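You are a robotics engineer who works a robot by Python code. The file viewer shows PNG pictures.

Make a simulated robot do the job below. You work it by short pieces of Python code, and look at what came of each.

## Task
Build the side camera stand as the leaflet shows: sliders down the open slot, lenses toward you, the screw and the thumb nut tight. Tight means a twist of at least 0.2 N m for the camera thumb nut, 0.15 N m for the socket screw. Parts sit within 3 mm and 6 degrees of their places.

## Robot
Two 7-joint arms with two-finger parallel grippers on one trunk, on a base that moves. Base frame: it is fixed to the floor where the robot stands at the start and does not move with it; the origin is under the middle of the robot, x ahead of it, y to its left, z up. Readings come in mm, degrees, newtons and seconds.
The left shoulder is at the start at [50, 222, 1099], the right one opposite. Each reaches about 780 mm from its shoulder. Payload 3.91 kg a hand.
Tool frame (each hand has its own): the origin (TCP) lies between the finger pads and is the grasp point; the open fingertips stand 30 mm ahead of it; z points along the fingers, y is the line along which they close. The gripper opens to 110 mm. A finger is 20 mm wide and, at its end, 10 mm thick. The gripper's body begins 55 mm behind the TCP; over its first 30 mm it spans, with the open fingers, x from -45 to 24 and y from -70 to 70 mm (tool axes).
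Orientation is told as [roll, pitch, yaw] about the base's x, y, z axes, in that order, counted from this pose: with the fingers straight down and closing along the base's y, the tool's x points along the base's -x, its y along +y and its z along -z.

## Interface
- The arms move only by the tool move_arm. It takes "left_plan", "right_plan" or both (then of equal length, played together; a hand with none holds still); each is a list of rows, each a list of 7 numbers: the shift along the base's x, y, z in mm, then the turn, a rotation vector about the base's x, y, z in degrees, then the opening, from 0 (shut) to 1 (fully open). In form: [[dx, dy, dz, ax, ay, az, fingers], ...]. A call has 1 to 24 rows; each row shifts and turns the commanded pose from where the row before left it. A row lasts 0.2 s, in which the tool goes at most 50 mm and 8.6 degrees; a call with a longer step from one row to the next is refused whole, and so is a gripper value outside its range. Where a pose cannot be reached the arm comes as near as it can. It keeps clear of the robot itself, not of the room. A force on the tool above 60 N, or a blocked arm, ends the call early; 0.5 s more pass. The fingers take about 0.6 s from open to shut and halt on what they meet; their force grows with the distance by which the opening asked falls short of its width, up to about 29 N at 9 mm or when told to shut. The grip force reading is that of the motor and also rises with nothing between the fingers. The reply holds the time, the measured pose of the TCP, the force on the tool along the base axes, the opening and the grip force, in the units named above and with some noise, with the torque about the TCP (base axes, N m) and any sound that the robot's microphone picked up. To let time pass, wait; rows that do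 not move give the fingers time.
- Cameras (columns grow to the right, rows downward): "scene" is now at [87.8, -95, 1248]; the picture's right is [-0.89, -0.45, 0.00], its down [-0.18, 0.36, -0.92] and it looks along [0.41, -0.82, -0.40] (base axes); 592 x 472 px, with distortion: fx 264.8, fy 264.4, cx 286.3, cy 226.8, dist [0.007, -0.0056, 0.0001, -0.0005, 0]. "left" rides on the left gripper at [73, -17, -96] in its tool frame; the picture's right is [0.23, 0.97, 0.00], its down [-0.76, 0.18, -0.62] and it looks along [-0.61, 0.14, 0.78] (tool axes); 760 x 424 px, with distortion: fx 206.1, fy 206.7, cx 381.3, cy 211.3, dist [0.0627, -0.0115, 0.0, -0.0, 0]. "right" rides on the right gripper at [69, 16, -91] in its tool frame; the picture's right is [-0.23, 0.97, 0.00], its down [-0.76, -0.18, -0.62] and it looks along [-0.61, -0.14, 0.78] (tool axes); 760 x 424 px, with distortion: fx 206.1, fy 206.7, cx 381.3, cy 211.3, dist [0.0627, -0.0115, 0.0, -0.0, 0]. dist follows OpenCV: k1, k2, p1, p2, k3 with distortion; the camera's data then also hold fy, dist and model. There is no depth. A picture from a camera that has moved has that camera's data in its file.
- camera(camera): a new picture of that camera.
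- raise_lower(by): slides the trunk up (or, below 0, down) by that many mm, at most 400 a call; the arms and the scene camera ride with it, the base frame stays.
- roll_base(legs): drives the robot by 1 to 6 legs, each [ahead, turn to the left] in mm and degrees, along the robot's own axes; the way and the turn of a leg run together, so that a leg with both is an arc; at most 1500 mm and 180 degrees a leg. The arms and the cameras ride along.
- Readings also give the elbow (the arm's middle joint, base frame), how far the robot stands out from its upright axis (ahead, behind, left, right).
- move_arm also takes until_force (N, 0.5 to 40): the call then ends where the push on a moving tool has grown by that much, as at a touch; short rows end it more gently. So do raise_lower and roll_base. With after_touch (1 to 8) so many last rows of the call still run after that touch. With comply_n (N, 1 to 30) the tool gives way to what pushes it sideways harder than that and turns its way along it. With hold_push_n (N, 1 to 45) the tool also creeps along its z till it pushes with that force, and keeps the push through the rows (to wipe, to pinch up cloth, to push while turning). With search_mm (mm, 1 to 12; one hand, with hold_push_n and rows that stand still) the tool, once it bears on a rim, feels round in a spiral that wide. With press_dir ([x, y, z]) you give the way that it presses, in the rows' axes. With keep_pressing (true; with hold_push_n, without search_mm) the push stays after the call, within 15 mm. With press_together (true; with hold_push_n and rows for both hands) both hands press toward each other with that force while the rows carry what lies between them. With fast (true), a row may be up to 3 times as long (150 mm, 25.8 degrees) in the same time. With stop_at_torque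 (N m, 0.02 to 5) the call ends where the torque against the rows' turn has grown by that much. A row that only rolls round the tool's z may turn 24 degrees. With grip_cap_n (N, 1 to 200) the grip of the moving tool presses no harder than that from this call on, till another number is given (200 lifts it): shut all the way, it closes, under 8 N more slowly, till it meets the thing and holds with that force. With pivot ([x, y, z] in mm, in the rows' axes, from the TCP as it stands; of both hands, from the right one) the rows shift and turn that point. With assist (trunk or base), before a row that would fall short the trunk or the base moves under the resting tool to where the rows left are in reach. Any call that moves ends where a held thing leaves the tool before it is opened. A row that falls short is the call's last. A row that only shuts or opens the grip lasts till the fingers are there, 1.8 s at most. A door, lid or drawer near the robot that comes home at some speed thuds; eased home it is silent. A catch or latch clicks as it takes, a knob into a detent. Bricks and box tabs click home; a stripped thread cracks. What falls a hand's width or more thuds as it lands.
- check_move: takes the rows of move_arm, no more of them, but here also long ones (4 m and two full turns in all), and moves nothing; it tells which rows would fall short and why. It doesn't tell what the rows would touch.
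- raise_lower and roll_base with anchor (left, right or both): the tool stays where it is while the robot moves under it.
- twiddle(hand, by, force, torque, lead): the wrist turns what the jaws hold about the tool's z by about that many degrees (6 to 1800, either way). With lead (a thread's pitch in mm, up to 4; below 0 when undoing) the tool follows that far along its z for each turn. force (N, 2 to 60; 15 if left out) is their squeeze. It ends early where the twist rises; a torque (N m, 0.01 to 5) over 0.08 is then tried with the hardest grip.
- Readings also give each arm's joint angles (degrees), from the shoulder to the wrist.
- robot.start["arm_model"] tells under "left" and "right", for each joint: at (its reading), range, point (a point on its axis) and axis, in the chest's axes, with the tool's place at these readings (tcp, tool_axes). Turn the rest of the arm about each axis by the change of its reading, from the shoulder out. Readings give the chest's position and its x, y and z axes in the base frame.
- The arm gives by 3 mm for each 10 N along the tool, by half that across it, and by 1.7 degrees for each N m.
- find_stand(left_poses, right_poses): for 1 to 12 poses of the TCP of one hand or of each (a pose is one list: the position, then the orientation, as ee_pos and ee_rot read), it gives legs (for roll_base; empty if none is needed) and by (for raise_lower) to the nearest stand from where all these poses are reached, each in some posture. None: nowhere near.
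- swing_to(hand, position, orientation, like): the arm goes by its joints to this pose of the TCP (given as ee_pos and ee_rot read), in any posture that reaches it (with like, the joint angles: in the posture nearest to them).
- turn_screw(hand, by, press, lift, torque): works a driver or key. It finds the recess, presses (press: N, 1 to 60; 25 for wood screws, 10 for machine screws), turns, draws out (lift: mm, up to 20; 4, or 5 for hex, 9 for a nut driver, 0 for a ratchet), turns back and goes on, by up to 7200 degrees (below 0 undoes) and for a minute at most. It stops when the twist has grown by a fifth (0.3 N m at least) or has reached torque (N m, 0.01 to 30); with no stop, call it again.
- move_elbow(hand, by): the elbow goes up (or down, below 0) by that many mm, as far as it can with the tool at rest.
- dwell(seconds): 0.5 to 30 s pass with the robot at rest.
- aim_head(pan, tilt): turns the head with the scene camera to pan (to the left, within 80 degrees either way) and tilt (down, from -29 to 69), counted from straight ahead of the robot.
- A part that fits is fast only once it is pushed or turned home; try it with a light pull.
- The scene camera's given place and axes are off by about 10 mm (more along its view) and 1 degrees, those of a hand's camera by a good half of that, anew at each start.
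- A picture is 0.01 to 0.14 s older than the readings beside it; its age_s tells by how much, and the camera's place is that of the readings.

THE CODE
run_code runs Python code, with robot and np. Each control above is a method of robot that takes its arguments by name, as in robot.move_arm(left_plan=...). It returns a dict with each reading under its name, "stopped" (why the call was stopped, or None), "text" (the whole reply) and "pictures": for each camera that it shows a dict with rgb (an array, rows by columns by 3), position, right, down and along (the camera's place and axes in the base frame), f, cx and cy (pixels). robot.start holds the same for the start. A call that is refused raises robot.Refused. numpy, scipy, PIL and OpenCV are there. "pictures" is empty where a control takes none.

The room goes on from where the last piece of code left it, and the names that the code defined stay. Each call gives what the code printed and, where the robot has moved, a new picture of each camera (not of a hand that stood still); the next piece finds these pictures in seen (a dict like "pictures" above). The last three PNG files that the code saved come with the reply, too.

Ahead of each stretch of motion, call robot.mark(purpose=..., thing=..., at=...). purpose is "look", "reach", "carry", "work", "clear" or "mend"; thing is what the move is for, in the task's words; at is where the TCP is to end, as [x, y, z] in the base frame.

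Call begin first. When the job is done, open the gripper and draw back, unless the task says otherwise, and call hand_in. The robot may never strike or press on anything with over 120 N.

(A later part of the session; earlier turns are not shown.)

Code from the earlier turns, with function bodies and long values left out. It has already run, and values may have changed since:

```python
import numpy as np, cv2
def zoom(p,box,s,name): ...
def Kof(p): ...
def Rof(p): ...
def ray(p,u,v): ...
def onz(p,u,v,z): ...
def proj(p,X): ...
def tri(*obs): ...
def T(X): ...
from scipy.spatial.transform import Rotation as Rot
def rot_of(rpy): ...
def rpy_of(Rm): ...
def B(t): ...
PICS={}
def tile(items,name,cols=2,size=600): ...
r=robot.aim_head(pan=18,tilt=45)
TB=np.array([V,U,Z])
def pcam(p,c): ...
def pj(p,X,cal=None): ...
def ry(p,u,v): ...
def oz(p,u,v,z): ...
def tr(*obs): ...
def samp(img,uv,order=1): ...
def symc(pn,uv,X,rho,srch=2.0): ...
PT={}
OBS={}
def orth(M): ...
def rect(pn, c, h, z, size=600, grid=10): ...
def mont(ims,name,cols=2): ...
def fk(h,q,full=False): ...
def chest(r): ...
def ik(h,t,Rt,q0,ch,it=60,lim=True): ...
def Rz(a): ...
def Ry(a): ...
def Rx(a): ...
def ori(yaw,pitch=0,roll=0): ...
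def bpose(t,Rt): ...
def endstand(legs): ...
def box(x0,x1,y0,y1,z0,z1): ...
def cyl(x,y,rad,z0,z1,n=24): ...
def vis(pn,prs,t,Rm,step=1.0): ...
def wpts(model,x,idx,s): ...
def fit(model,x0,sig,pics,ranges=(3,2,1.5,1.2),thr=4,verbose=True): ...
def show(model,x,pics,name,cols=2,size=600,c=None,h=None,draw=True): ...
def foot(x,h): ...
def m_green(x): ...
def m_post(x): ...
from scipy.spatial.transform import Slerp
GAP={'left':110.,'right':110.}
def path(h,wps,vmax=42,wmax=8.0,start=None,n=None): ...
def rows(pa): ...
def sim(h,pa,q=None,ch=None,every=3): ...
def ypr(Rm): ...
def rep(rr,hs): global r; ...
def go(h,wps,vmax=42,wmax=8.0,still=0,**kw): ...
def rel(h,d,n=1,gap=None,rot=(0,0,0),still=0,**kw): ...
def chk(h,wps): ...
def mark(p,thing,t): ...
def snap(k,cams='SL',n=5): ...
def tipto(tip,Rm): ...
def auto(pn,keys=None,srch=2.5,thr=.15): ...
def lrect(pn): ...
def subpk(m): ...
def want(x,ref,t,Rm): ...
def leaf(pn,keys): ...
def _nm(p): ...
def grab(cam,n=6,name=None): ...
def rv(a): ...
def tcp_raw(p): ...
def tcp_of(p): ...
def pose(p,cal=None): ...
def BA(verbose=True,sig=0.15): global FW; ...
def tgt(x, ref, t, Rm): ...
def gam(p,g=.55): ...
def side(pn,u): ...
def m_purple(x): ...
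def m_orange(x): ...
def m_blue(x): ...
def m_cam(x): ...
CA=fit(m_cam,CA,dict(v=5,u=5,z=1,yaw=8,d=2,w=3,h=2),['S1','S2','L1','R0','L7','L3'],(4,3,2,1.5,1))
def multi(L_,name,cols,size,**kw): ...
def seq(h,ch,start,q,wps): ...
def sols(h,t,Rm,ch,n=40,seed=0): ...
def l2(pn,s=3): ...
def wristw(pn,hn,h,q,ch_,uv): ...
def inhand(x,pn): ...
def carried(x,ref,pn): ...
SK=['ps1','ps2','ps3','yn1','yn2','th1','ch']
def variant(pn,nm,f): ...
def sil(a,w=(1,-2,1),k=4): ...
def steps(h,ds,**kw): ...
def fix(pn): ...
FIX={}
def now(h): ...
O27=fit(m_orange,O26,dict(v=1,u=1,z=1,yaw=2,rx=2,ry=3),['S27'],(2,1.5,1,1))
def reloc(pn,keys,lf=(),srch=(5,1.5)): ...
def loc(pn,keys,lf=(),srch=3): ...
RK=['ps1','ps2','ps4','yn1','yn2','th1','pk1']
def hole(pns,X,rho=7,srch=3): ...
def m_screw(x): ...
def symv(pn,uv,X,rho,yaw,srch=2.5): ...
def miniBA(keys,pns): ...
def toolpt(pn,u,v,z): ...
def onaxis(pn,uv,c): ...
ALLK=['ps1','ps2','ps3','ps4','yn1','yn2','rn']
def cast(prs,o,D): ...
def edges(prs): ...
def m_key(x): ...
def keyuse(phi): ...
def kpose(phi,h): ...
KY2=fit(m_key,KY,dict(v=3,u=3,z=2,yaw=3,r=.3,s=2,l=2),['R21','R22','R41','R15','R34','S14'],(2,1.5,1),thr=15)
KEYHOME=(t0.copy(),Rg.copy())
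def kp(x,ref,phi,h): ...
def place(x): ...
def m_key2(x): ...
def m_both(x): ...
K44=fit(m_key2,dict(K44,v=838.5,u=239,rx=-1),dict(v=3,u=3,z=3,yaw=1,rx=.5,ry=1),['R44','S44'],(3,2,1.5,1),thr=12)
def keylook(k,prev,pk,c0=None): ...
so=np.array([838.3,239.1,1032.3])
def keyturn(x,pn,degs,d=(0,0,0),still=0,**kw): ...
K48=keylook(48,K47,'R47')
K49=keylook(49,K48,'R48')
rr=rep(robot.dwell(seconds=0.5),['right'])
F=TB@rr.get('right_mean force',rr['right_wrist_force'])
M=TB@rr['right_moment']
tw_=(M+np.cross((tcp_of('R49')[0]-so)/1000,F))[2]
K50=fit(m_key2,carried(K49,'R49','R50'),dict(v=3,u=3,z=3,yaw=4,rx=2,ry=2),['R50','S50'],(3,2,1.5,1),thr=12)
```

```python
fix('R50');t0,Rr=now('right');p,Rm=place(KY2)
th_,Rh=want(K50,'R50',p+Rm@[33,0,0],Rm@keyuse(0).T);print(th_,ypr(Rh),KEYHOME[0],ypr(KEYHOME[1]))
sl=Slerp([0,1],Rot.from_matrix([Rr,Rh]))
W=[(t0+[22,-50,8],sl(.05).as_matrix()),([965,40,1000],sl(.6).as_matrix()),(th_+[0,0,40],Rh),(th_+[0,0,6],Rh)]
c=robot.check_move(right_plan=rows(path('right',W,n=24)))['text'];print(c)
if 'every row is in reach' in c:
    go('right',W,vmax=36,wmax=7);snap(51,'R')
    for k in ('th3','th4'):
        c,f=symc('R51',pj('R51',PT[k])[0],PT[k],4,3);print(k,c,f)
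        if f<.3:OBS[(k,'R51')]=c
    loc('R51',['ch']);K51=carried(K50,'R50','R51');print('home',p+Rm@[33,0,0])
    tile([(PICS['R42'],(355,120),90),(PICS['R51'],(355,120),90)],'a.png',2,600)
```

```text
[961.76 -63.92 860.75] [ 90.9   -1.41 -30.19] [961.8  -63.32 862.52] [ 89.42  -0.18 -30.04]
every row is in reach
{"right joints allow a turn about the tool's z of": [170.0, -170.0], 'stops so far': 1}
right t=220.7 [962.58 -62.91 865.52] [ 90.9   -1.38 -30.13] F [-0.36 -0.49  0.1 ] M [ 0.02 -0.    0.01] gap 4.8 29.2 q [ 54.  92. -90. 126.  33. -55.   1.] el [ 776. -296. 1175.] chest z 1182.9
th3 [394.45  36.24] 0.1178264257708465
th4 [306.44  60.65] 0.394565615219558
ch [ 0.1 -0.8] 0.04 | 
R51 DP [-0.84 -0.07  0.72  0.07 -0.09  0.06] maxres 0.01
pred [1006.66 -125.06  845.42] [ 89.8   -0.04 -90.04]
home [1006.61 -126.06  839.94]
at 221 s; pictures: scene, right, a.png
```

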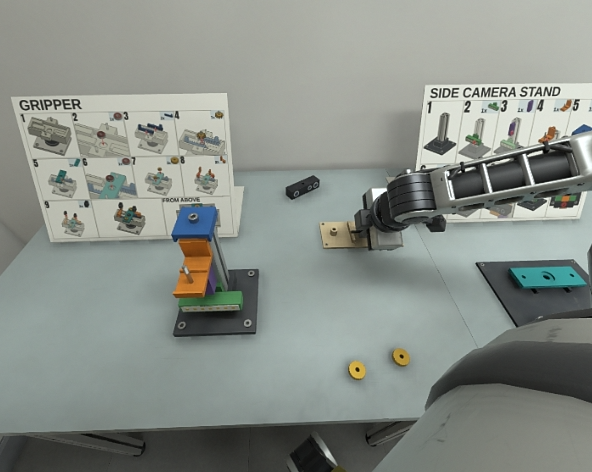

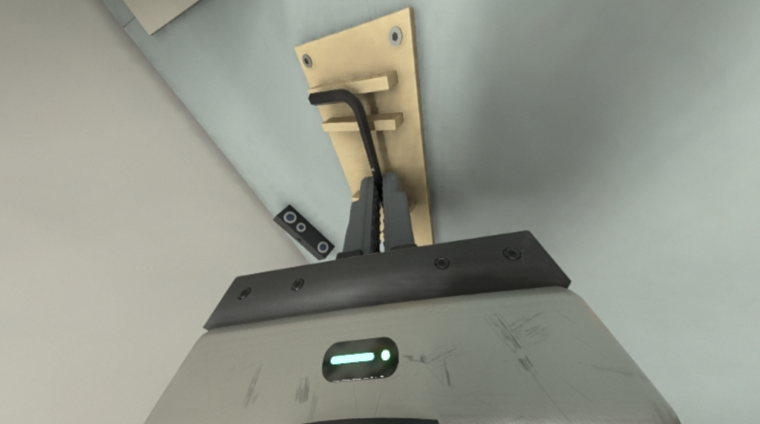

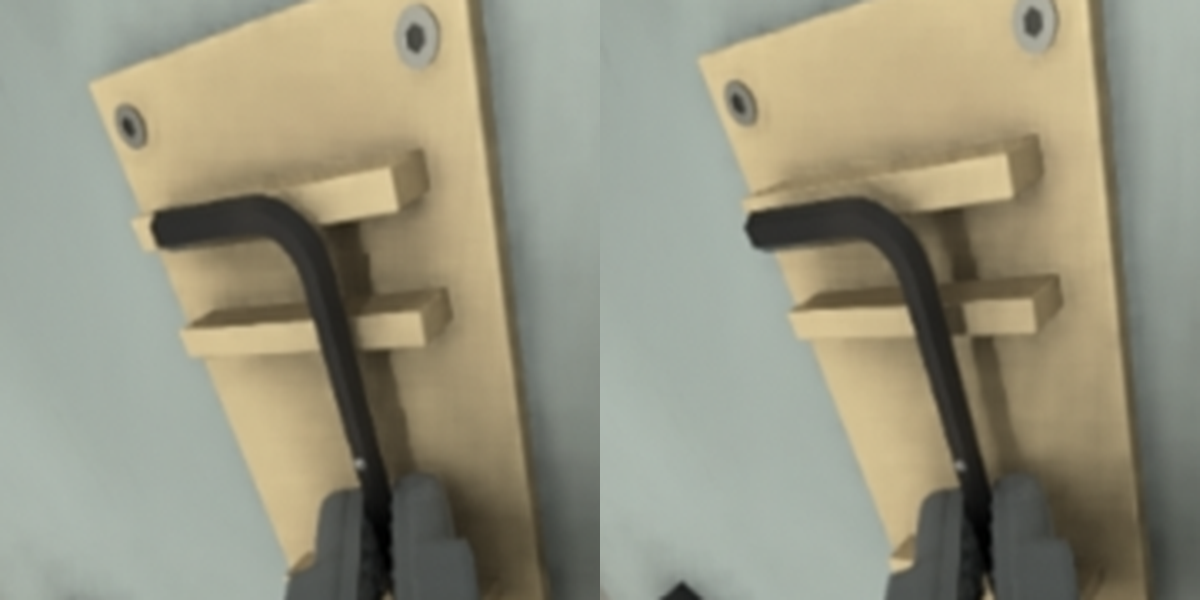

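```python
steps('right',[[0,-1,-1.5]]+[[0,0,-1]]*7,until_force=2.5)
CA=fit(m_cam,dict(CA,z=820.5),dict(v=2,u=2,z=.5,yaw=2,d=1,w=1,h=1),['R33','R34','R15','R21','L7','S14'],(2,1.5,1))
Rc=ori(CA['yaw'],-12);tc=tipto(np.array([CA['v'],CA['u'],827])+Rz(CA['yaw'])@[1.5,0,0],Rc)
t0,Rr=now('right')
W=[(t0-32*Rr[:,2],Rr,14),([1050,-10,940],ori(55,-8,-10),80),(tc-38*Rc[:,2],Rc,110)]
c=robot.check_move(right_plan=rows(path('right',W+[(tc,Rc)],n=24)))['text'];print(c)
if t0[2]<862.5 and 'every row is in reach' in c:
    mark('clear','hex key',W[0][0]);rel('right',[0,0,0],gap=12.5)
    mark('reach','camera',tc);go('right',W,vmax=36);snap(52,'SR')
```

```text
STOPPED stopped in row 6 (right hand): the force on the tool changed by as much as was asked; the commanded pose now lies on the row's line, as far along as the tool got
{"right joints allow a turn about the tool's z of": [170.0, -170.0], 'stops so far': 1, 'stopped in row 6 (right hand)': "the force on the tool changed by as much as was asked; the commanded pose now lies on the row's line, as far along as the tool got"}
right t=222.5 [962.94 -61.37 859.55] [ 90.88  -1.45 -30.07] F [0.1  0.62 0.8 ] M [ 0.03  0.01 -0.02] gap 4.8 29.4 q [ 53.  91. -90. 125.  32. -55.   2.] el [ 779. -298. 1174.] chest z 1182.8
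{'v': 1156.28, 'u': 59.12, 'z': 820.65, 'yaw': 33.54, 'd': 13.92, 'w': 47.25, 'h': 24.73} n 1290 rms 0.14
every row is in reach
{'left_mean force': [-0.24, 0.12, 0.3], 'right_mean force': [-0.25, -0.44, 0.56], "right joints allow a turn about the tool's z of": [170.0, -170.0], 'stops so far': 1}
right t=223.0 [962.73 -61.36 859.46] [ 90.88  -1.46 -30.08] F [-0.23 -0.44 -0.9 ] M [ 0.02 -0.03 -0.01] gap 12.1 0.1 q [ 53.  91. -90. 125.  32. -55.   2.] el [ 779. -298. 1174.] chest z 1182.8
{"right joints allow a turn about the tool's z of": [160.0, -180.0], 'stops so far': 1}
right t=225.7 [1144.69   51.68  894.2 ] [ 33.42 -11.79  -0.04] F [ 0.19  0.58 -0.2 ] M [0.01 0.   0.02] gap 110.0 0.0 q [ 68.  52. -72.  61.  76. -72.   8.] el [ 882. -139. 1114.] chest z 1182.7
at 226 s; pictures: scene, right
```

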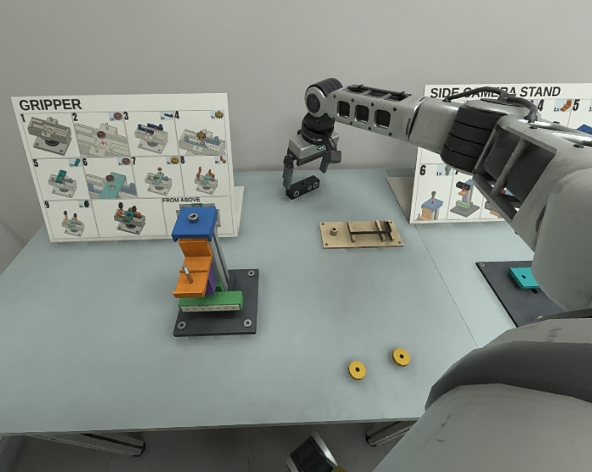

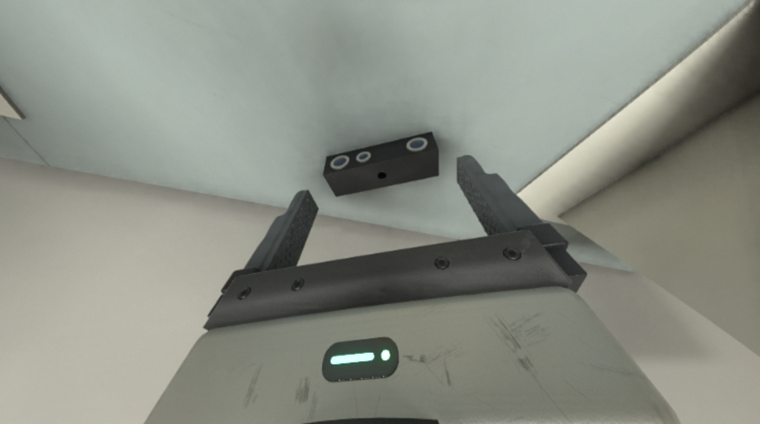

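```python
loc('S52',SK[:5]);_=fit(m_key,KY2,dict(v=3,u=3,yaw=3),['S52'],(2,1.5,1),thr=15)
C52=fit(m_cam,CA,dict(v=3,u=3,z=2,yaw=2),['R52'],(4,3,2,1.5,1))
Rc=ori(C52['yaw'],-12);tc=tipto(np.array([C52['v'],C52['u'],C52['z']+6.5])+Rz(C52['yaw'])@[1.5,0,0],Rc);print(tc);fix('R52')
go('right',[(tc,Rc,110)],vmax=14)
rel('right',[0,0,0],gap=0)
snap(53,'R')
C53=fit(m_cam,C52,dict(v=3,u=3,z=2,yaw=2),['R53'],(4,3,2,1.5,1));inhand(C53,'R53')
print('hole',hole(['R53'],[C53['v'],C53['u'],C53['z']+C53['h']]))
O52=fit(m_orange,O27,dict(v=1,u=1,z=1,yaw=2,rx=2,ry=3),['S52','R39','R40'],(2,1.5,1,1));p,Rm=place(O52);print('stud',p+Rm@[-O52['sx'],0,O52['sh']])
multi([(m_cam,C53,'R53'),(m_key,KY2,'S52'),(m_orange,O52,'S52'),(m_orange,O52,'R40')],'a.png',2,600)
```

```text
ps1 [ 0. -0.] 0.02 | ps2 [0.1 0. ] 0.05 | ps3 [0. 0.] 0.11 | yn1 [0.1 0. ] 0.01 | yn2 [0.1 0.1] 0.0 | 
S52 DP [-0.    0.07 -0.03  0.   -0.01  0.01] maxres 0.04
{'v': 974.38, 'u': -125.5, 'yaw': -1.09} n 151 rms 0.26
{'v': 1156.88, 'u': 59.16, 'z': 818.73, 'yaw': 33.5} n 406 rms 0.15
[1152.93   56.55  854.58]
{"right joints allow a turn about the tool's z of": [170.0, -170.0], 'stops so far': 1}
right t=227.1 [1155.1    57.59  855.09] [ 33.53 -11.95  -0.24] F [-0.31  0.27 -0.6 ] M [-0.02  0.01  0.04] gap 110.0 0.0 q [ 65.  47. -72.  52.  76. -68.   4.] el [ 885. -118. 1095.] chest z 1182.7
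{'left_mean force': [0.29, -0.19, 0.21], 'right_mean force': [-0.1, 0.24, 0.09], "right joints allow a turn about the tool's z of": [170.0, -170.0], 'stops so far': 1}
right t=228.0 [1155.13   57.23  855.38] [ 33.53 -11.95  -0.24] F [ 0.53 -0.28 -0.3 ] M [-0.02 -0.02  0.01] gap 95.3 28.7 q [ 65.  47. -71.  52.  76. -68.   4.] el [ 885. -118. 1095.] chest z 1182.7
{'v': 1158.45, 'u': 59.14, 'z': 819.66, 'yaw': 33.51} n 408 rms 0.11
tip in part [2.39 0.12 6.37] tool y in part [ 0.03 57.3  -0.23] tool z [ 11.86  -0.23 -56.06]
hole [1158.67   59.09  844.4 ]
{'v': 817.9, 'u': 239.0, 'z': 974.9, 'yaw': -0.19, 'rx': -0.5, 'ry': 0.41} n 1424 rms 0.30
stud [ 769.11  239.53 1017.54]
R53 x0,y0,s 288 93 3.261; 
S52 x0,y0,s 342 199 10.714; 
S52 x0,y0,s 148 219 6.818; 
R40 x0,y0,s 378 102 5.0;
at 228 s; pictures: scene, right, a.png
```

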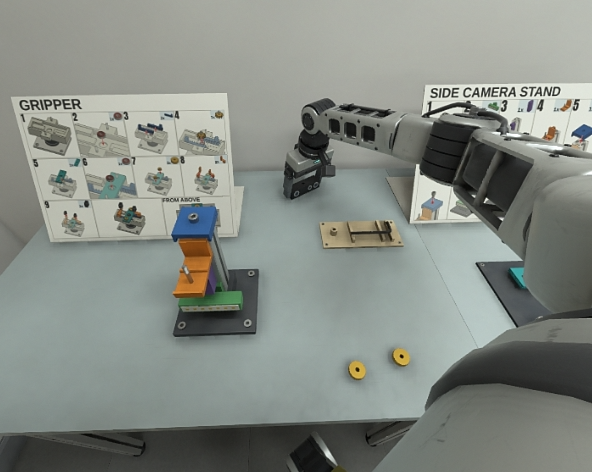

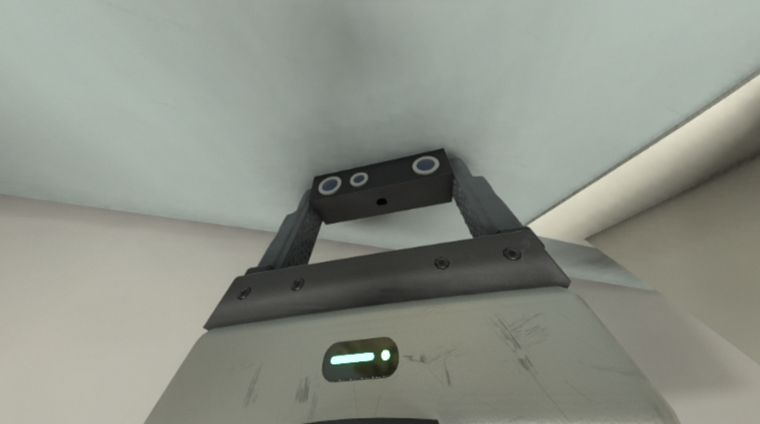

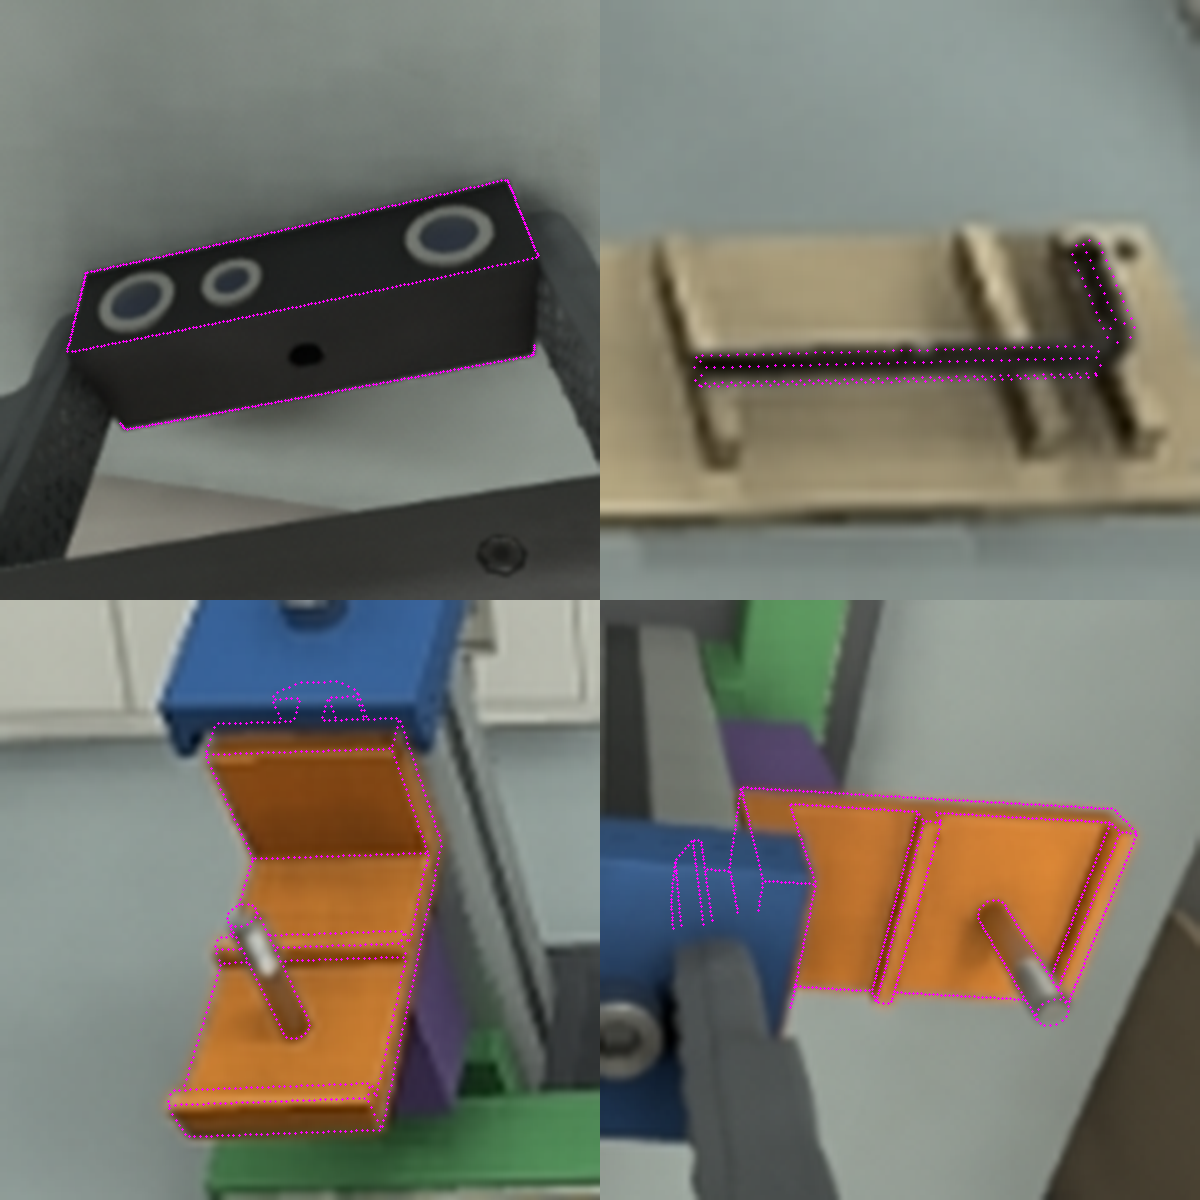

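```python
stud=hole(['R29','R30','R31','R32','R39','R37'],[768.6,239.4,1017.3],2.8,2);print(stud)
for n in ('R29','R31','R39'):print(hole([n],[768.6,239.4,1017.3],2.8,2))
stud=np.mean([hole([n],[768.6,239.4,1017.3],2.8,2) for n in ('R30','R31','R39')],0)
tp,Rp=want(C53,'R53',stud+[0,0,8],Rz(-.25));print(tp,ypr(Rp));fix('R53');t0,Rr=now('right')
W=[(t0+[-8,-4,40],Rr),([960,70,1010],ori(20,-12)),([800,130,1075],ori(4,-12)),(tp+[0,-25,10],Rp),(tp,Rp)]
c=robot.check_move(right_plan=rows(path('right',W+[(tp-[0,0,45],Rp)],n=24)))['text'];print(c)
if 'every row is in reach' in c:
    mark('carry','camera',tp-[0,0,44]);go('right',W);snap(54,'SR')
    loc('S54',['ps2','ps3','yn1','yn2','th1']);reloc('R54',RK+['rn'],['lfa','lf9'])
    C54=fit(m_cam,carried(C53,'R53','R54'),dict(v=3,u=3,z=2,yaw=1,rx=.5,ry=.5),['R54','S54'],(3,2,1.5,1));print('stud',stud)
    show(m_cam,C54,['R54','S54'],'a.png',2,700)
```

```text
(array([ 768.68,  239.72, 1018.54]), [0.7, 0.1, 0.1, 0.1, 0.4, 0.3])
[ 768.12  239.75 1017.3 ]
[ 768.83  239.54 1017.3 ]
[ 768.88  238.93 1017.3 ]
[ 764.97  239.63 1061.02] [ -0.23 -11.95  -0.24]
every row is in reach
{"right joints allow a turn about the tool's z of": [40.0, -300.0], 'stops so far': 1}
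right t=231.5 [ 764.65  238.07 1057.82] [  0.16 -12.26  -0.12] F [ 0.99  0.39 -1.4 ] M [-0.02  0.   -0.01] gap 95.3 29.4 q [102.  25. -89. 121.  93. -97. 128.] el [ 891.    2. 1244.] chest z 1182.8
ps2 [0.1 0.1] 0.06 | ps3 [0.1 0.1] 0.1 | yn1 [0.2 0.1] 0.0 | yn2 [0.1 0.1] 0.0 | th1 [ 0.  -0.1] 0.01 | 
S54 DP [ 0.17  0.03 -0.07  0.02  0.   -0.01] maxres 0.08
ps1 [ 0.  -0.5] 0.08 | ps2 [ 0.5 -0.5] 0.07 | ps4 [-0.1 -0.9] 0.05 | yn1 [ 2.1 -0. ] 0.01 | yn2 [2.  0.1] 0.0 | pk1 [ 2.3 -0.5] 0.09 | rn [-1.7  0.7] 0.04 | 
lfa [0.3 2.2] 0.98 | lf9 [0.8 2.5] 0.99 | 
drop rn
R54 DP [-0.83 -0.57  2.6   0.06 -0.08 -0.05] maxres 0.16
ps1 [0.1 0. ] 0.08 | ps2 [-0.1 -0.1] 0.07 | ps4 [-0.1 -0.1] 0.05 | yn1 [-0.   0.1] 0.01 | yn2 [0.1 0.1] 0.0 | pk1 [-0.1 -0.1] 0.09 | 
lfa [-0. -0.] 0.98 | lf9 [-0.   0.1] 0.99 | 
R54 DP [-0.84 -0.58  2.6   0.06 -0.08 -0.05] maxres 0.17
pred [ 767.88  237.37 1024.73] [ 0.12 -0.39  0.17]
{'v': 767.71, 'u': 237.34, 'z': 1024.77, 'yaw': 0.2, 'rx': 0.33, 'ry': 0.38} n 597 rms 0.18
stud [ 768.79  239.37 1017.3 ]
R54 x0,y0,s 288 93 3.804; S54 x0,y0,s 116 205 5.833;
at 231 s; pictures: scene, right, a.png
```

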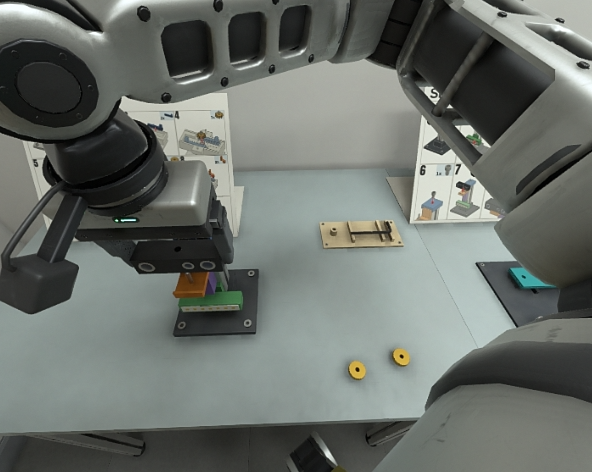

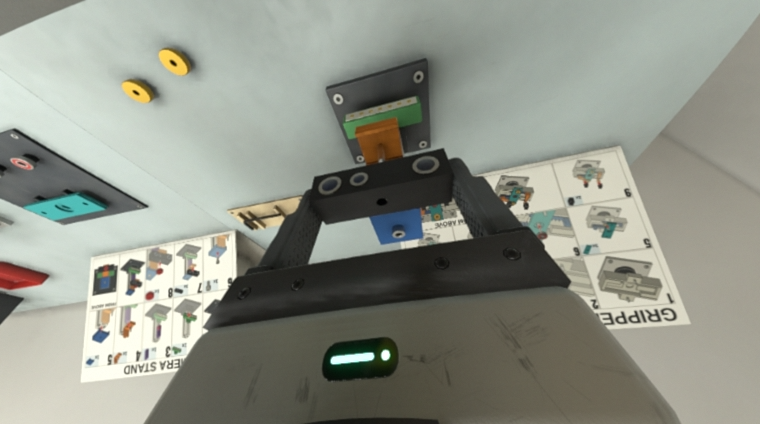

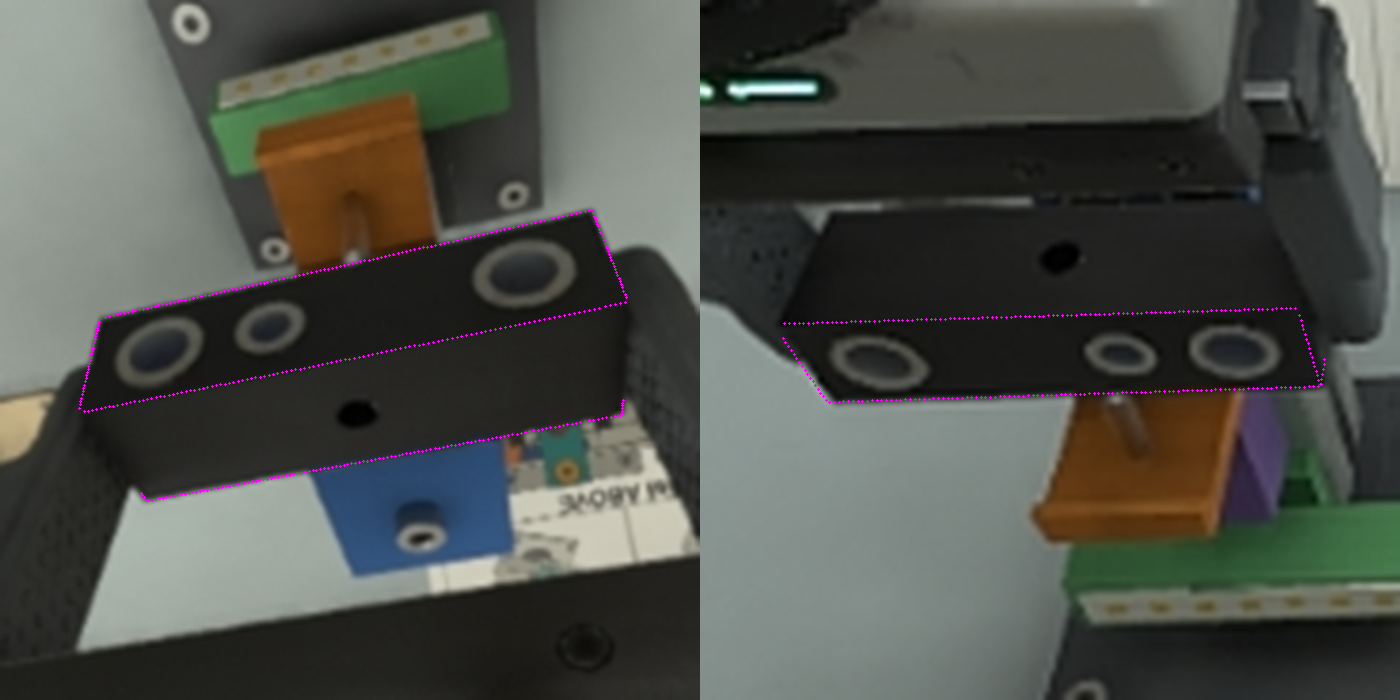

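```python
stud=np.array([768.7,239.55,1018.])
steps('right',[[.8,2.2,-2.5,-.2,0,-.45],[0,0,-1.5],[0,0,-.5]])
snap(55,'SR');loc('S55',['ps2','ps3','yn1','yn2','th1']);reloc('R55',RK,['lfa','lf9'])
C55=fit(m_cam,carried(C54,'R54','R55'),dict(v=3,u=3,z=2,yaw=1,rx=.5,ry=.5),['R55','S55'],(2,1.5,1));print('hole',hole(['R55','S55'],[C55['v'],C55['u'],C55['z']+24.7]),'stud',stud)
```

```text
{"right joints allow a turn about the tool's z of": [40.0, -300.0], 'stops so far': 1}
right t=232.2 [ 765.09  240.69 1055.33] [ -0.24 -12.26  -0.12] F [-0.04  0.36 -0.2 ] M [-0.   -0.02  0.  ] gap 95.3 29.1 q [102.  24. -89. 121.  93. -97. 129.] el [ 894.    5. 1243.] chest z 1182.8
ps2 [0.1 0.1] 0.04 | ps3 [-0.   0.1] 0.09 | yn1 [0.1 0. ] 0.0 | yn2 [-0.   0.1] 0.01 | th1 [-0.  -0.1] 0.01 | 
S55 DP [ 0.19 -0.04 -0.    0.01  0.01 -0.02] maxres 0.09
ps1 [-0.3  0.2] 0.02 | ps2 [0.3 0.1] 0.02 | ps4 [-0.2 -0.4] 0.03 | yn1 [2.3 0.9] 0.01 | yn2 [2.1 1.2] 0.0 | pk1 [2.7 0.1] 0.09 | 
lfa [0.4 1.6] 0.97 | lf9 [0.8 1.9] 0.99 | 
R55 DP [-1.18 -0.11  2.12  0.06 -0.03 -0.1 ] maxres 0.30
ps1 [0. 0.] 0.02 | ps2 [-0.1 -0.1] 0.02 | ps4 [-0.1 -0.1] 0.03 | yn1 [-0.   0.2] 0.01 | yn2 [0.1 0.2] 0.0 | pk1 [-0.1 -0.3] 0.08 | 
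lfa [-0.1  0.1] 0.97 | lf9 [-0.1  0.1] 0.99 | 
R55 DP [-1.21 -0.11  2.14  0.06 -0.04 -0.1 ] maxres 0.30
pred [ 767.76  240.4  1021.81] [-0.25  0.42  0.33]
{'v': 767.73, 'u': 240.41, 'z': 1021.87, 'yaw': -0.24, 'rx': 0.35, 'ry': 0.39} n 587 rms 0.19
hole (array([ 768.73,  239.96, 1045.75]), [0.1, 0.1]) stud [ 768.7   239.55 1018.  ]
at 232 s; pictures: scene
```

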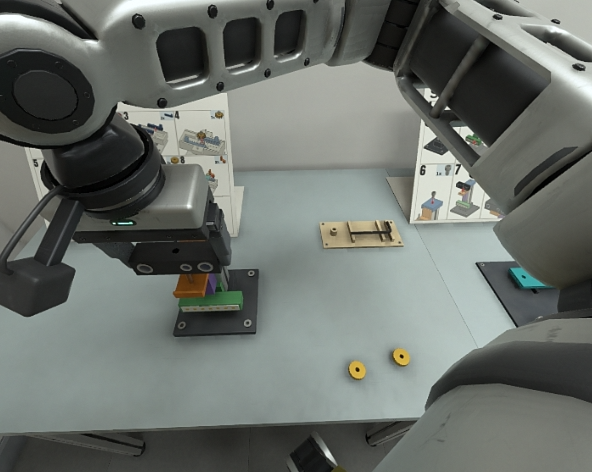

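```python
steps('right',[[.5,-.6,-1]]+[[0,0,-1.5]]*4+[[0,0,-4]]*6+[[0,0,-1.5]]*9,until_force=4)
snap(56,'SR');loc('S56',['ps2','ps3','yn1','yn2','th1']);reloc('R56',RK,['lfa','lf9'])
C56=fit(m_cam,carried(C55,'R55','R56'),dict(v=3,u=3,z=2,yaw=1,rx=1,ry=2),['R56','S56'],(2,1.5,1));print('shelf top',O52['z']+O52['st'])
tile([(gam(PICS['R56'],.7),(382,185),80),(gam(PICS['S56'],.7),(185,270),55)],'a.png',2,700)
```

```text
STOPPED stopped in row 19 (right hand): the force on the tool changed by as much as was asked; the commanded pose now lies on the row's line, as far along as the tool got
{"right joints allow a turn about the tool's z of": [40.0, -300.0], 'stops so far': 1, 'stopped in row 19 (right hand)': "the force on the tool changed by as much as was asked; the commanded pose now lies on the row's line, as far along as the tool got"}
right t=236.5 [ 765.4   239.12 1017.94] [ -0.36 -12.41  -0.08] F [ 0.44 -0.23  1.4 ] M [-0.   -0.03  0.01] gap 95.3 28.8 q [ 98.  24. -93. 122.  87. -94. 130.] el [ 893.    8. 1216.] chest z 1182.8
ps2 [0.1 0.1] 0.06 | ps3 [0.1 0.1] 0.1 | yn1 [0.1 0.1] 0.0 | yn2 [0.  0.1] 0.01 | th1 [-0. -0.] 0.0 | 
S56 DP [ 0.15 -0.04  0.04  0.02  0.   -0.01] maxres 0.08
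ps1 [-0.7  1.2] 0.01 | ps2 [-0.3  0.9] 0.05 | yn1 [1.1 1.2] 0.01 | yn2 [1.2 1.5] 0.0 | 
lfa [ 1.8 -0.1] 0.93 | lf9 [2.3 0.2] 0.99 | 
R56 DP [-1.14  0.63  0.87  0.09  0.08  0.  ] maxres 0.16
ps1 [0.1 0. ] 0.01 | ps2 [-0.1 -0.1] 0.05 | yn1 [-0.  0.] 0.01 | yn2 [0.1 0.1] 0.0 | 
lfa [ 0.1 -0. ] 0.93 | lf9 [0.1 0.1] 0.99 | 
R56 DP [-1.13  0.61  0.89  0.09  0.08  0.01] maxres 0.17
pred [768.13 239.61 983.23] [-0.25  0.37  0.42]
{'v': 768.27, 'u': 239.6, 'z': 983.06, 'yaw': -0.31, 'rx': 0.26, 'ry': 0.49} n 489 rms 0.18
shelf top 981.6528750163106
at 237 s; pictures: scene, right, a.png
```

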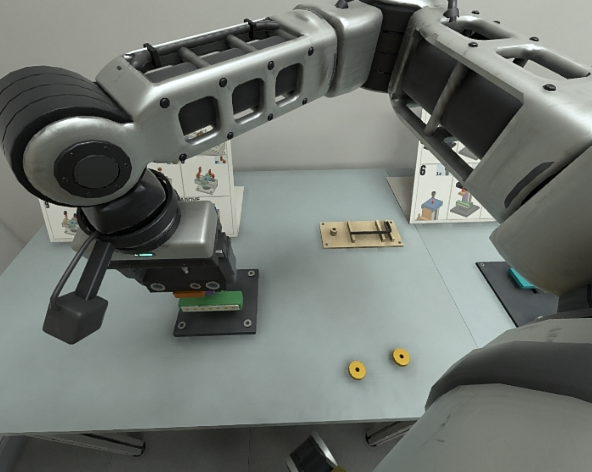

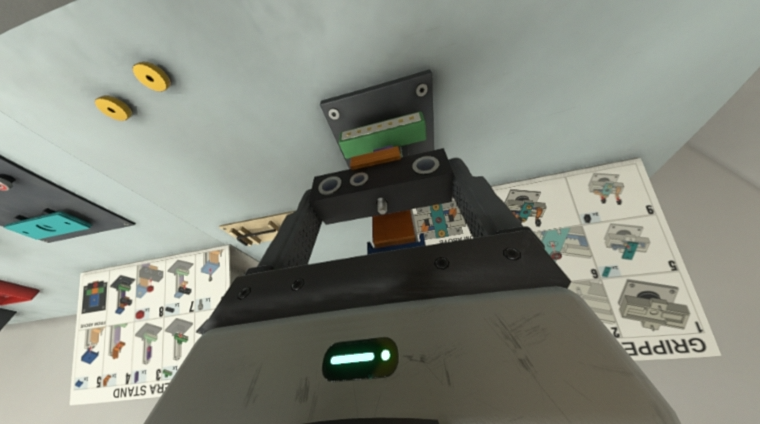

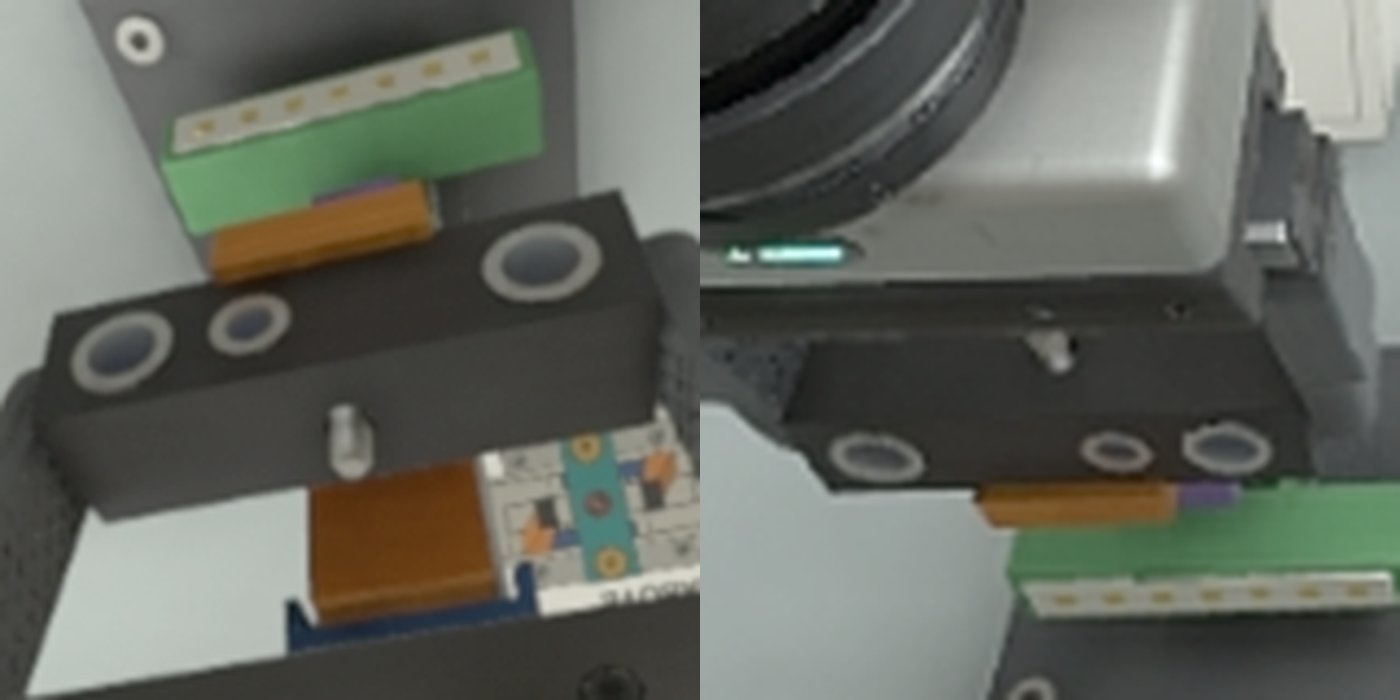

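```python
t0,Rr=tcp_of('R56');tr_=np.array([890,10,1085.])
mark('clear','camera',tr_);rel('right',[0,0,0],gap=108);FIX['right']=(r['time'],(t0,Rr))
go('right',[(t0+[-4,0,42],Rr,108),(t0+[8,-40,72],Rr,108),(tr_,ori(10,0),108)])
snap(57,'S');loc('S57',['ps2','ps3','yn1','yn2','th1'])
C57=fit(m_cam,C56,dict(v=1,u=1,z=1,yaw=2,rx=2,ry=2),['S57'],(2,1.5,1))
mark('reach','red camera thumb nut',PT['rn']+[0,0,21])
rep(robot.roll_base(legs=[[0,-23]]),['left','right'])
rep(robot.aim_head(pan=15,tilt=45),[]);print(chest(r))
snap(58,'SL')
```

```text
{'left_mean force': [0.0, 0.19, 0.0], 'right_mean force': [0.0, 0.1, -0.03], "right joints allow a turn about the tool's z of": [40.0, -300.0], 'stops so far': 1}
right t=237.1 [ 765.22  241.38 1017.24] [ -0.23 -12.24  -0.62] F [ 0.61 -0.99  0.7 ] M [-0.01  0.    0.03] gap 108.1 0.0 q [ 98.  24. -93. 122.  87. -95. 130.] el [ 895.   10. 1219.] chest z 1182.8
{"right joints allow a turn about the tool's z of": [100.0, -240.0], 'stops so far': 1}
right t=239.3 [ 890.74    9.16 1082.68] [ 9.89  0.16 -0.26] F [-0.31  0.27 -0.4 ] M [ 0.02 -0.01 -0.01] gap 108.1 0.0 q [  97.   80.  -77.  125.  102. -105.   70.] el [ 822. -259. 1198.] chest z 1182.8
ps2 [ 0.1 -0. ] 0.06 | ps3 [0. 0.] 0.11 | yn1 [0.1 0. ] 0.01 | yn2 [0.1 0. ] 0.01 | th1 [-0.1 -0.1] 0.01 | 
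S57 DP [ 0.14  0.04 -0.07  0.01  0.01 -0.01] maxres 0.10
{'v': 768.7, 'u': 239.35, 'z': 982.14, 'yaw': 0.41, 'rx': 1.26, 'ry': -1.22} n 291 rms 0.23
{'stops so far': 1}
left t=241.2 [ 821.65  448.26 1124.86] [-80.47 -15.16  -0.21] F [-0.09 -0.18  0.7 ] M [ 0.02 -0.01 -0.03] gap 48.8 0.0 q [ 118.   62. -103.   97.  117.  -91.  -53.] el [ 551.  605. 1253.] chest z 1182.8
right t=241.2 [ 815.91 -160.17 1083.34] [-13.43  -0.03  -0.33] F [ 0.71 -0.14  0.  ] M [0.   0.03 0.03] gap 108.1 0.0 q [  97.   80.  -77.  125.  102. -105.   70.] el [ 650. -378. 1197.] chest z 1182.8
{'stops so far': 1}
(array([ 443.23,  104.79, 1182.8 ]), array([[ 0.99, -0.17,  0.  ],
       [ 0.17,  0.99,  0.  ],
       [ 0.  ,  0.  ,  1.  ]]))
at 243 s; pictures: scene, right, left
```

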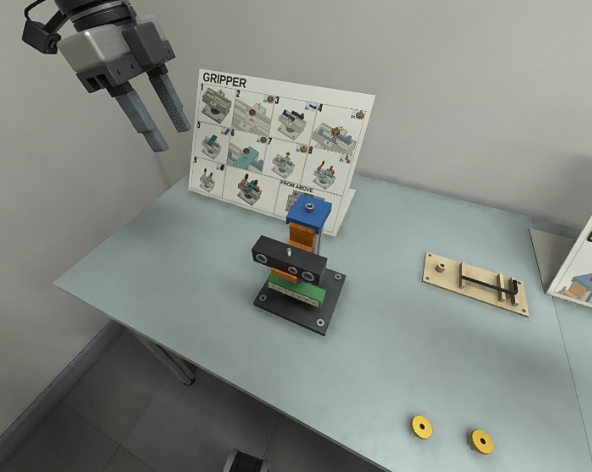

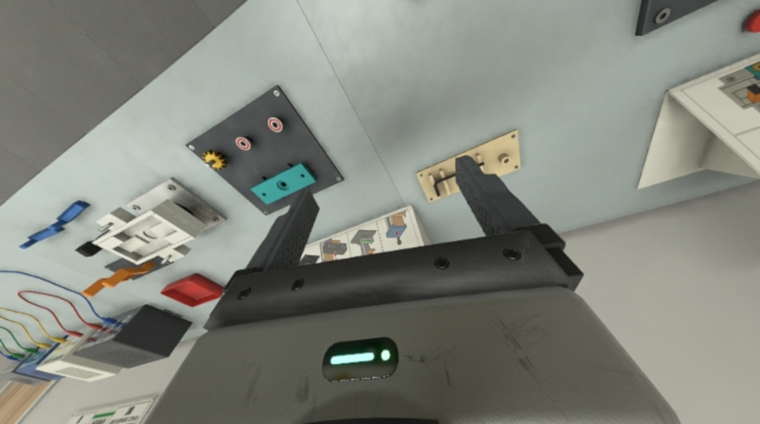

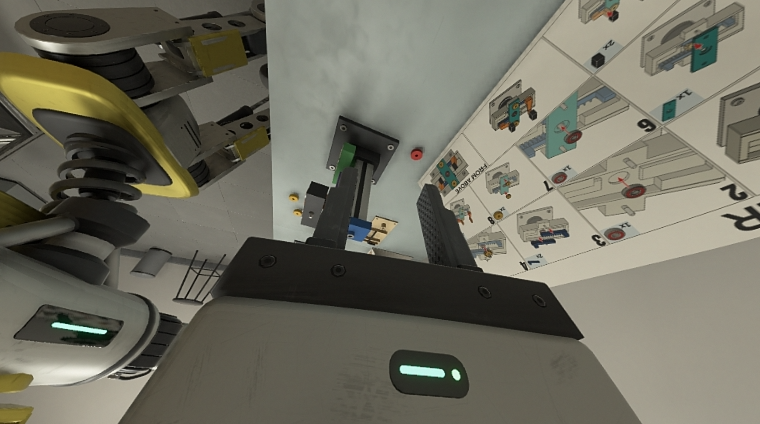

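```python
SK2=['ps1','ps2','ps3','yn1','yn2','th1','th2'];loc('S58',SK2,['lfa','lf9','lf1','lf4'])
rn=PT['rn'];NU=dict(v=rn[0],u=rn[1],z=rn[2],yaw=0,R=13,k=7,r=6,l=6)
reloc('L11',['ps1','ps4','rn','yn1','yn2'],['lfb'])
NU=fit(m_screw,NU,dict(v=1,u=1,z=1,R=2,k=3),['L7','L10','L11','R43','R35'],(3,2,1.5,1))
show(m_screw,NU,['L10','L11','R43'],'a.png',3,480)
tile([(gam(PICS['S58'],.7),(295,250),62),(gam(PICS['L11'],.7),(580,155),35)],'b.png',2,700)
Rn=ori(-110);tn=tipto([rn[0],rn[1],826],Rn)
W=[([920,365,960],ori(-105,-4),46),(tn+[0,8,32],Rn,46)]
q=sim('left',path('left',W+[(tn,Rn)]));chk('left',W+[(tn,Rn)])
```

```text
ps1 [-0.2 -0.4] 0.06 | ps2 [-0.1 -0.3] 0.03 | ps3 [-0.1 -0.3] 0.07 | yn1 [-0.3 -0.6] 0.01 | yn2 [-0.2 -0.5] 0.01 | th1 [-3. -1.] 0.05 | th2 [-2.9 -0.9] 0.05 | 
lfa [-0.2 -0.4] 0.99 | lf9 [-0.2 -0.5] 0.99 | lf1 [ 0.1 -0.2] 0.99 | lf4 [-0.2 -0.2] 0.99 | 
drop th1
drop th2
S58 DP [-0.6  -0.34 -0.13 -0.   -0.02 -0.  ] maxres 0.15
ps4 [-1.8  1.7] 0.08 | rn [-2.4  1.9] 0.01 | yn2 [0.1 0.5] 0.11 | 
lfb [2.1 0.2] 0.69 | 
L11 DP [ 0.24  1.59 -0.11  0.13  0.19 -0.01] maxres 0.06
ps4 [-0.  -0.1] 0.07 | rn [-0.   0.1] 0.01 | yn2 [0. 0.] 0.11 | 
lfb [0.3 0.9] 0.69 | 
L11 DP [ 0.23  1.59 -0.11  0.13  0.19 -0.01] maxres 0.06
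{'v': 939.86, 'u': 298.54, 'z': 833.62, 'R': 12.53, 'k': 8.5} n 594 rms 0.28
L10 x0,y0,s 532 38 9.6; L11 x0,y0,s 546 124 7.5; R43 x0,y0,s 186 195 12.0; 
0 [ 822.  448. 1125.] [ 118.   62. -103.   98.  117.  -91.  -53.] err 0.0 elbow [ 552.  606. 1252.]
3 [ 876.  417. 1050.] [ 107.   50. -104.   91.  109.  -84.  -62.] err 0.0 elbow [ 616.  578. 1238.]
6 [921. 363. 957.] [  95.   34. -106.   81.  100.  -77.  -70.] err 0.0 elbow [ 683.  524. 1202.]
9 [940. 302. 871.] [  85.   21. -107.   71.   92.  -71.  -69.] err 0.0 elbow [ 721.  465. 1154.]
10 [940. 299. 856.] [  83.   20. -107.   69.   91.  -70.  -69.] err 0.0 elbow [ 722.  460. 1144.]
every row is in reach
at 243 s; pictures: scene, a.png, b.png
```

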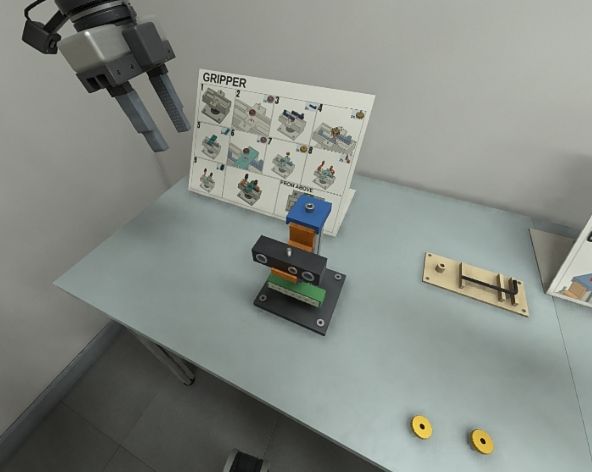

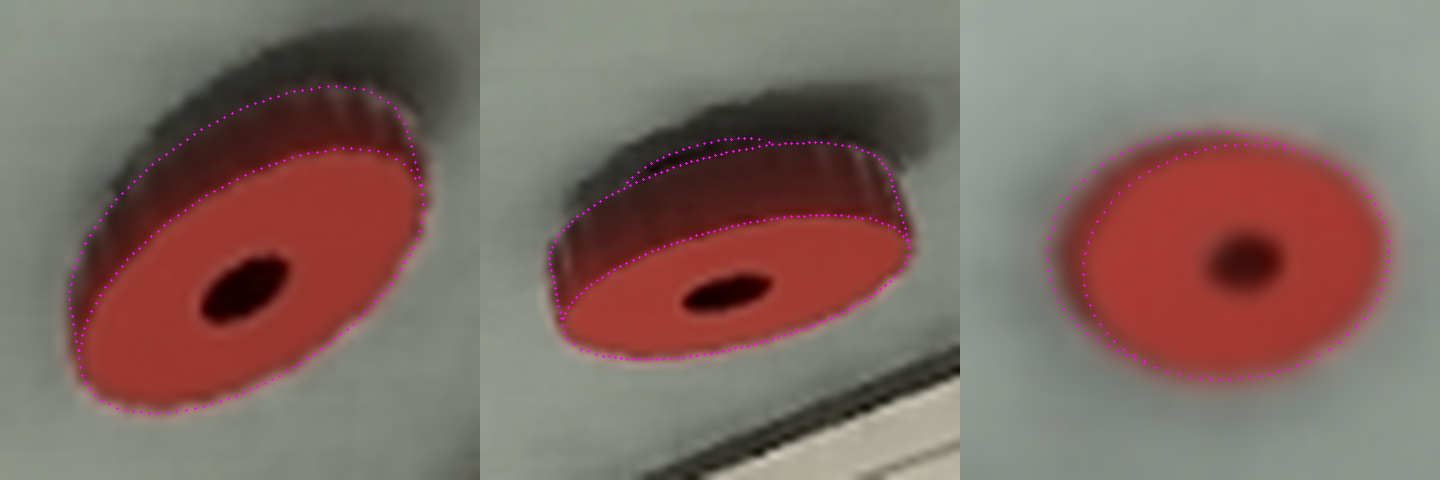

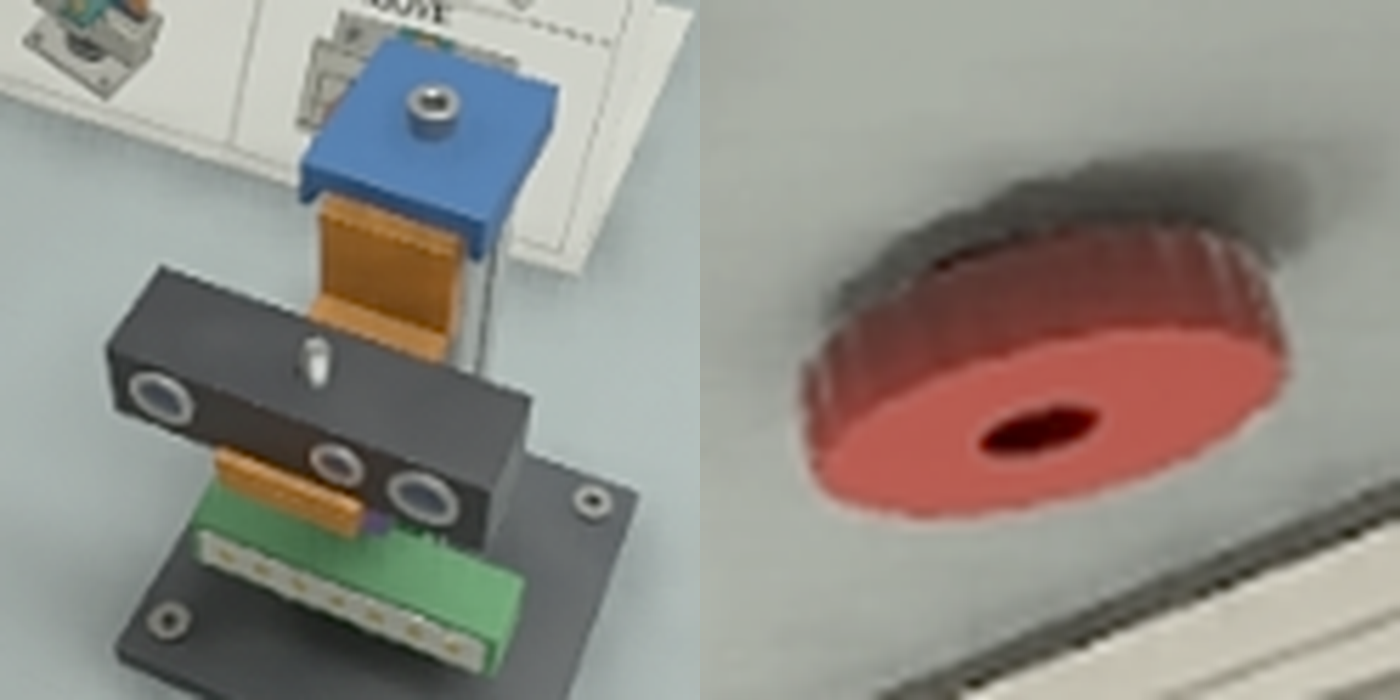

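```python
GAP['left']=49;go('left',W,vmax=36);snap(59,'SL')
reloc('L59',['rn','ps4','ps3','ps1'],['lfb']);print(tcp_of('L59')[0],ypr(tcp_of('L59')[1]))
N59=fit(m_screw,dict(NU,l=4.5),dict(v=2,u=2,z=.3),['L59'],(3,2,1.5,1))
show(m_screw,N59,['L59'],'a.png',1,500)
```

```text
{"left joints allow a turn about the tool's z of": [100.0, -250.0], 'stops so far': 1}
left t=245.2 [940.7  305.78 886.89] [-109.63   -0.05   -0.28] F [ 0.01  1.12 -0.6 ] M [0.   0.02 0.03] gap 45.7 0.0 q [  90.   20. -112.   71.   98.  -69.  -70.] el [ 720.  464. 1177.] chest z 1182.3
rn [-0.1  0.6] 0.06 | ps4 [0.5 0.5] 0.14 | 
lfb [0.2 0.4] 0.89 | 
L59 DP [0.16 1.1  0.84 0.   0.05 0.03] maxres 0.02
rn [-0.  0.] 0.06 | ps4 [ 0. -0.] 0.15 | 
lfb [-0.7 -0.1] 0.89 | 
L59 DP [0.16 1.09 0.82 0.   0.05 0.04] maxres 0.02
[940.86 306.87 887.71] [-109.59   -0.07   -0.33]
{'v': 939.86, 'u': 298.6, 'z': 833.78} n 107 rms 0.30
L59 x0,y0,s 366 156 11.905;
at 245 s; pictures: scene, left, a.png
```

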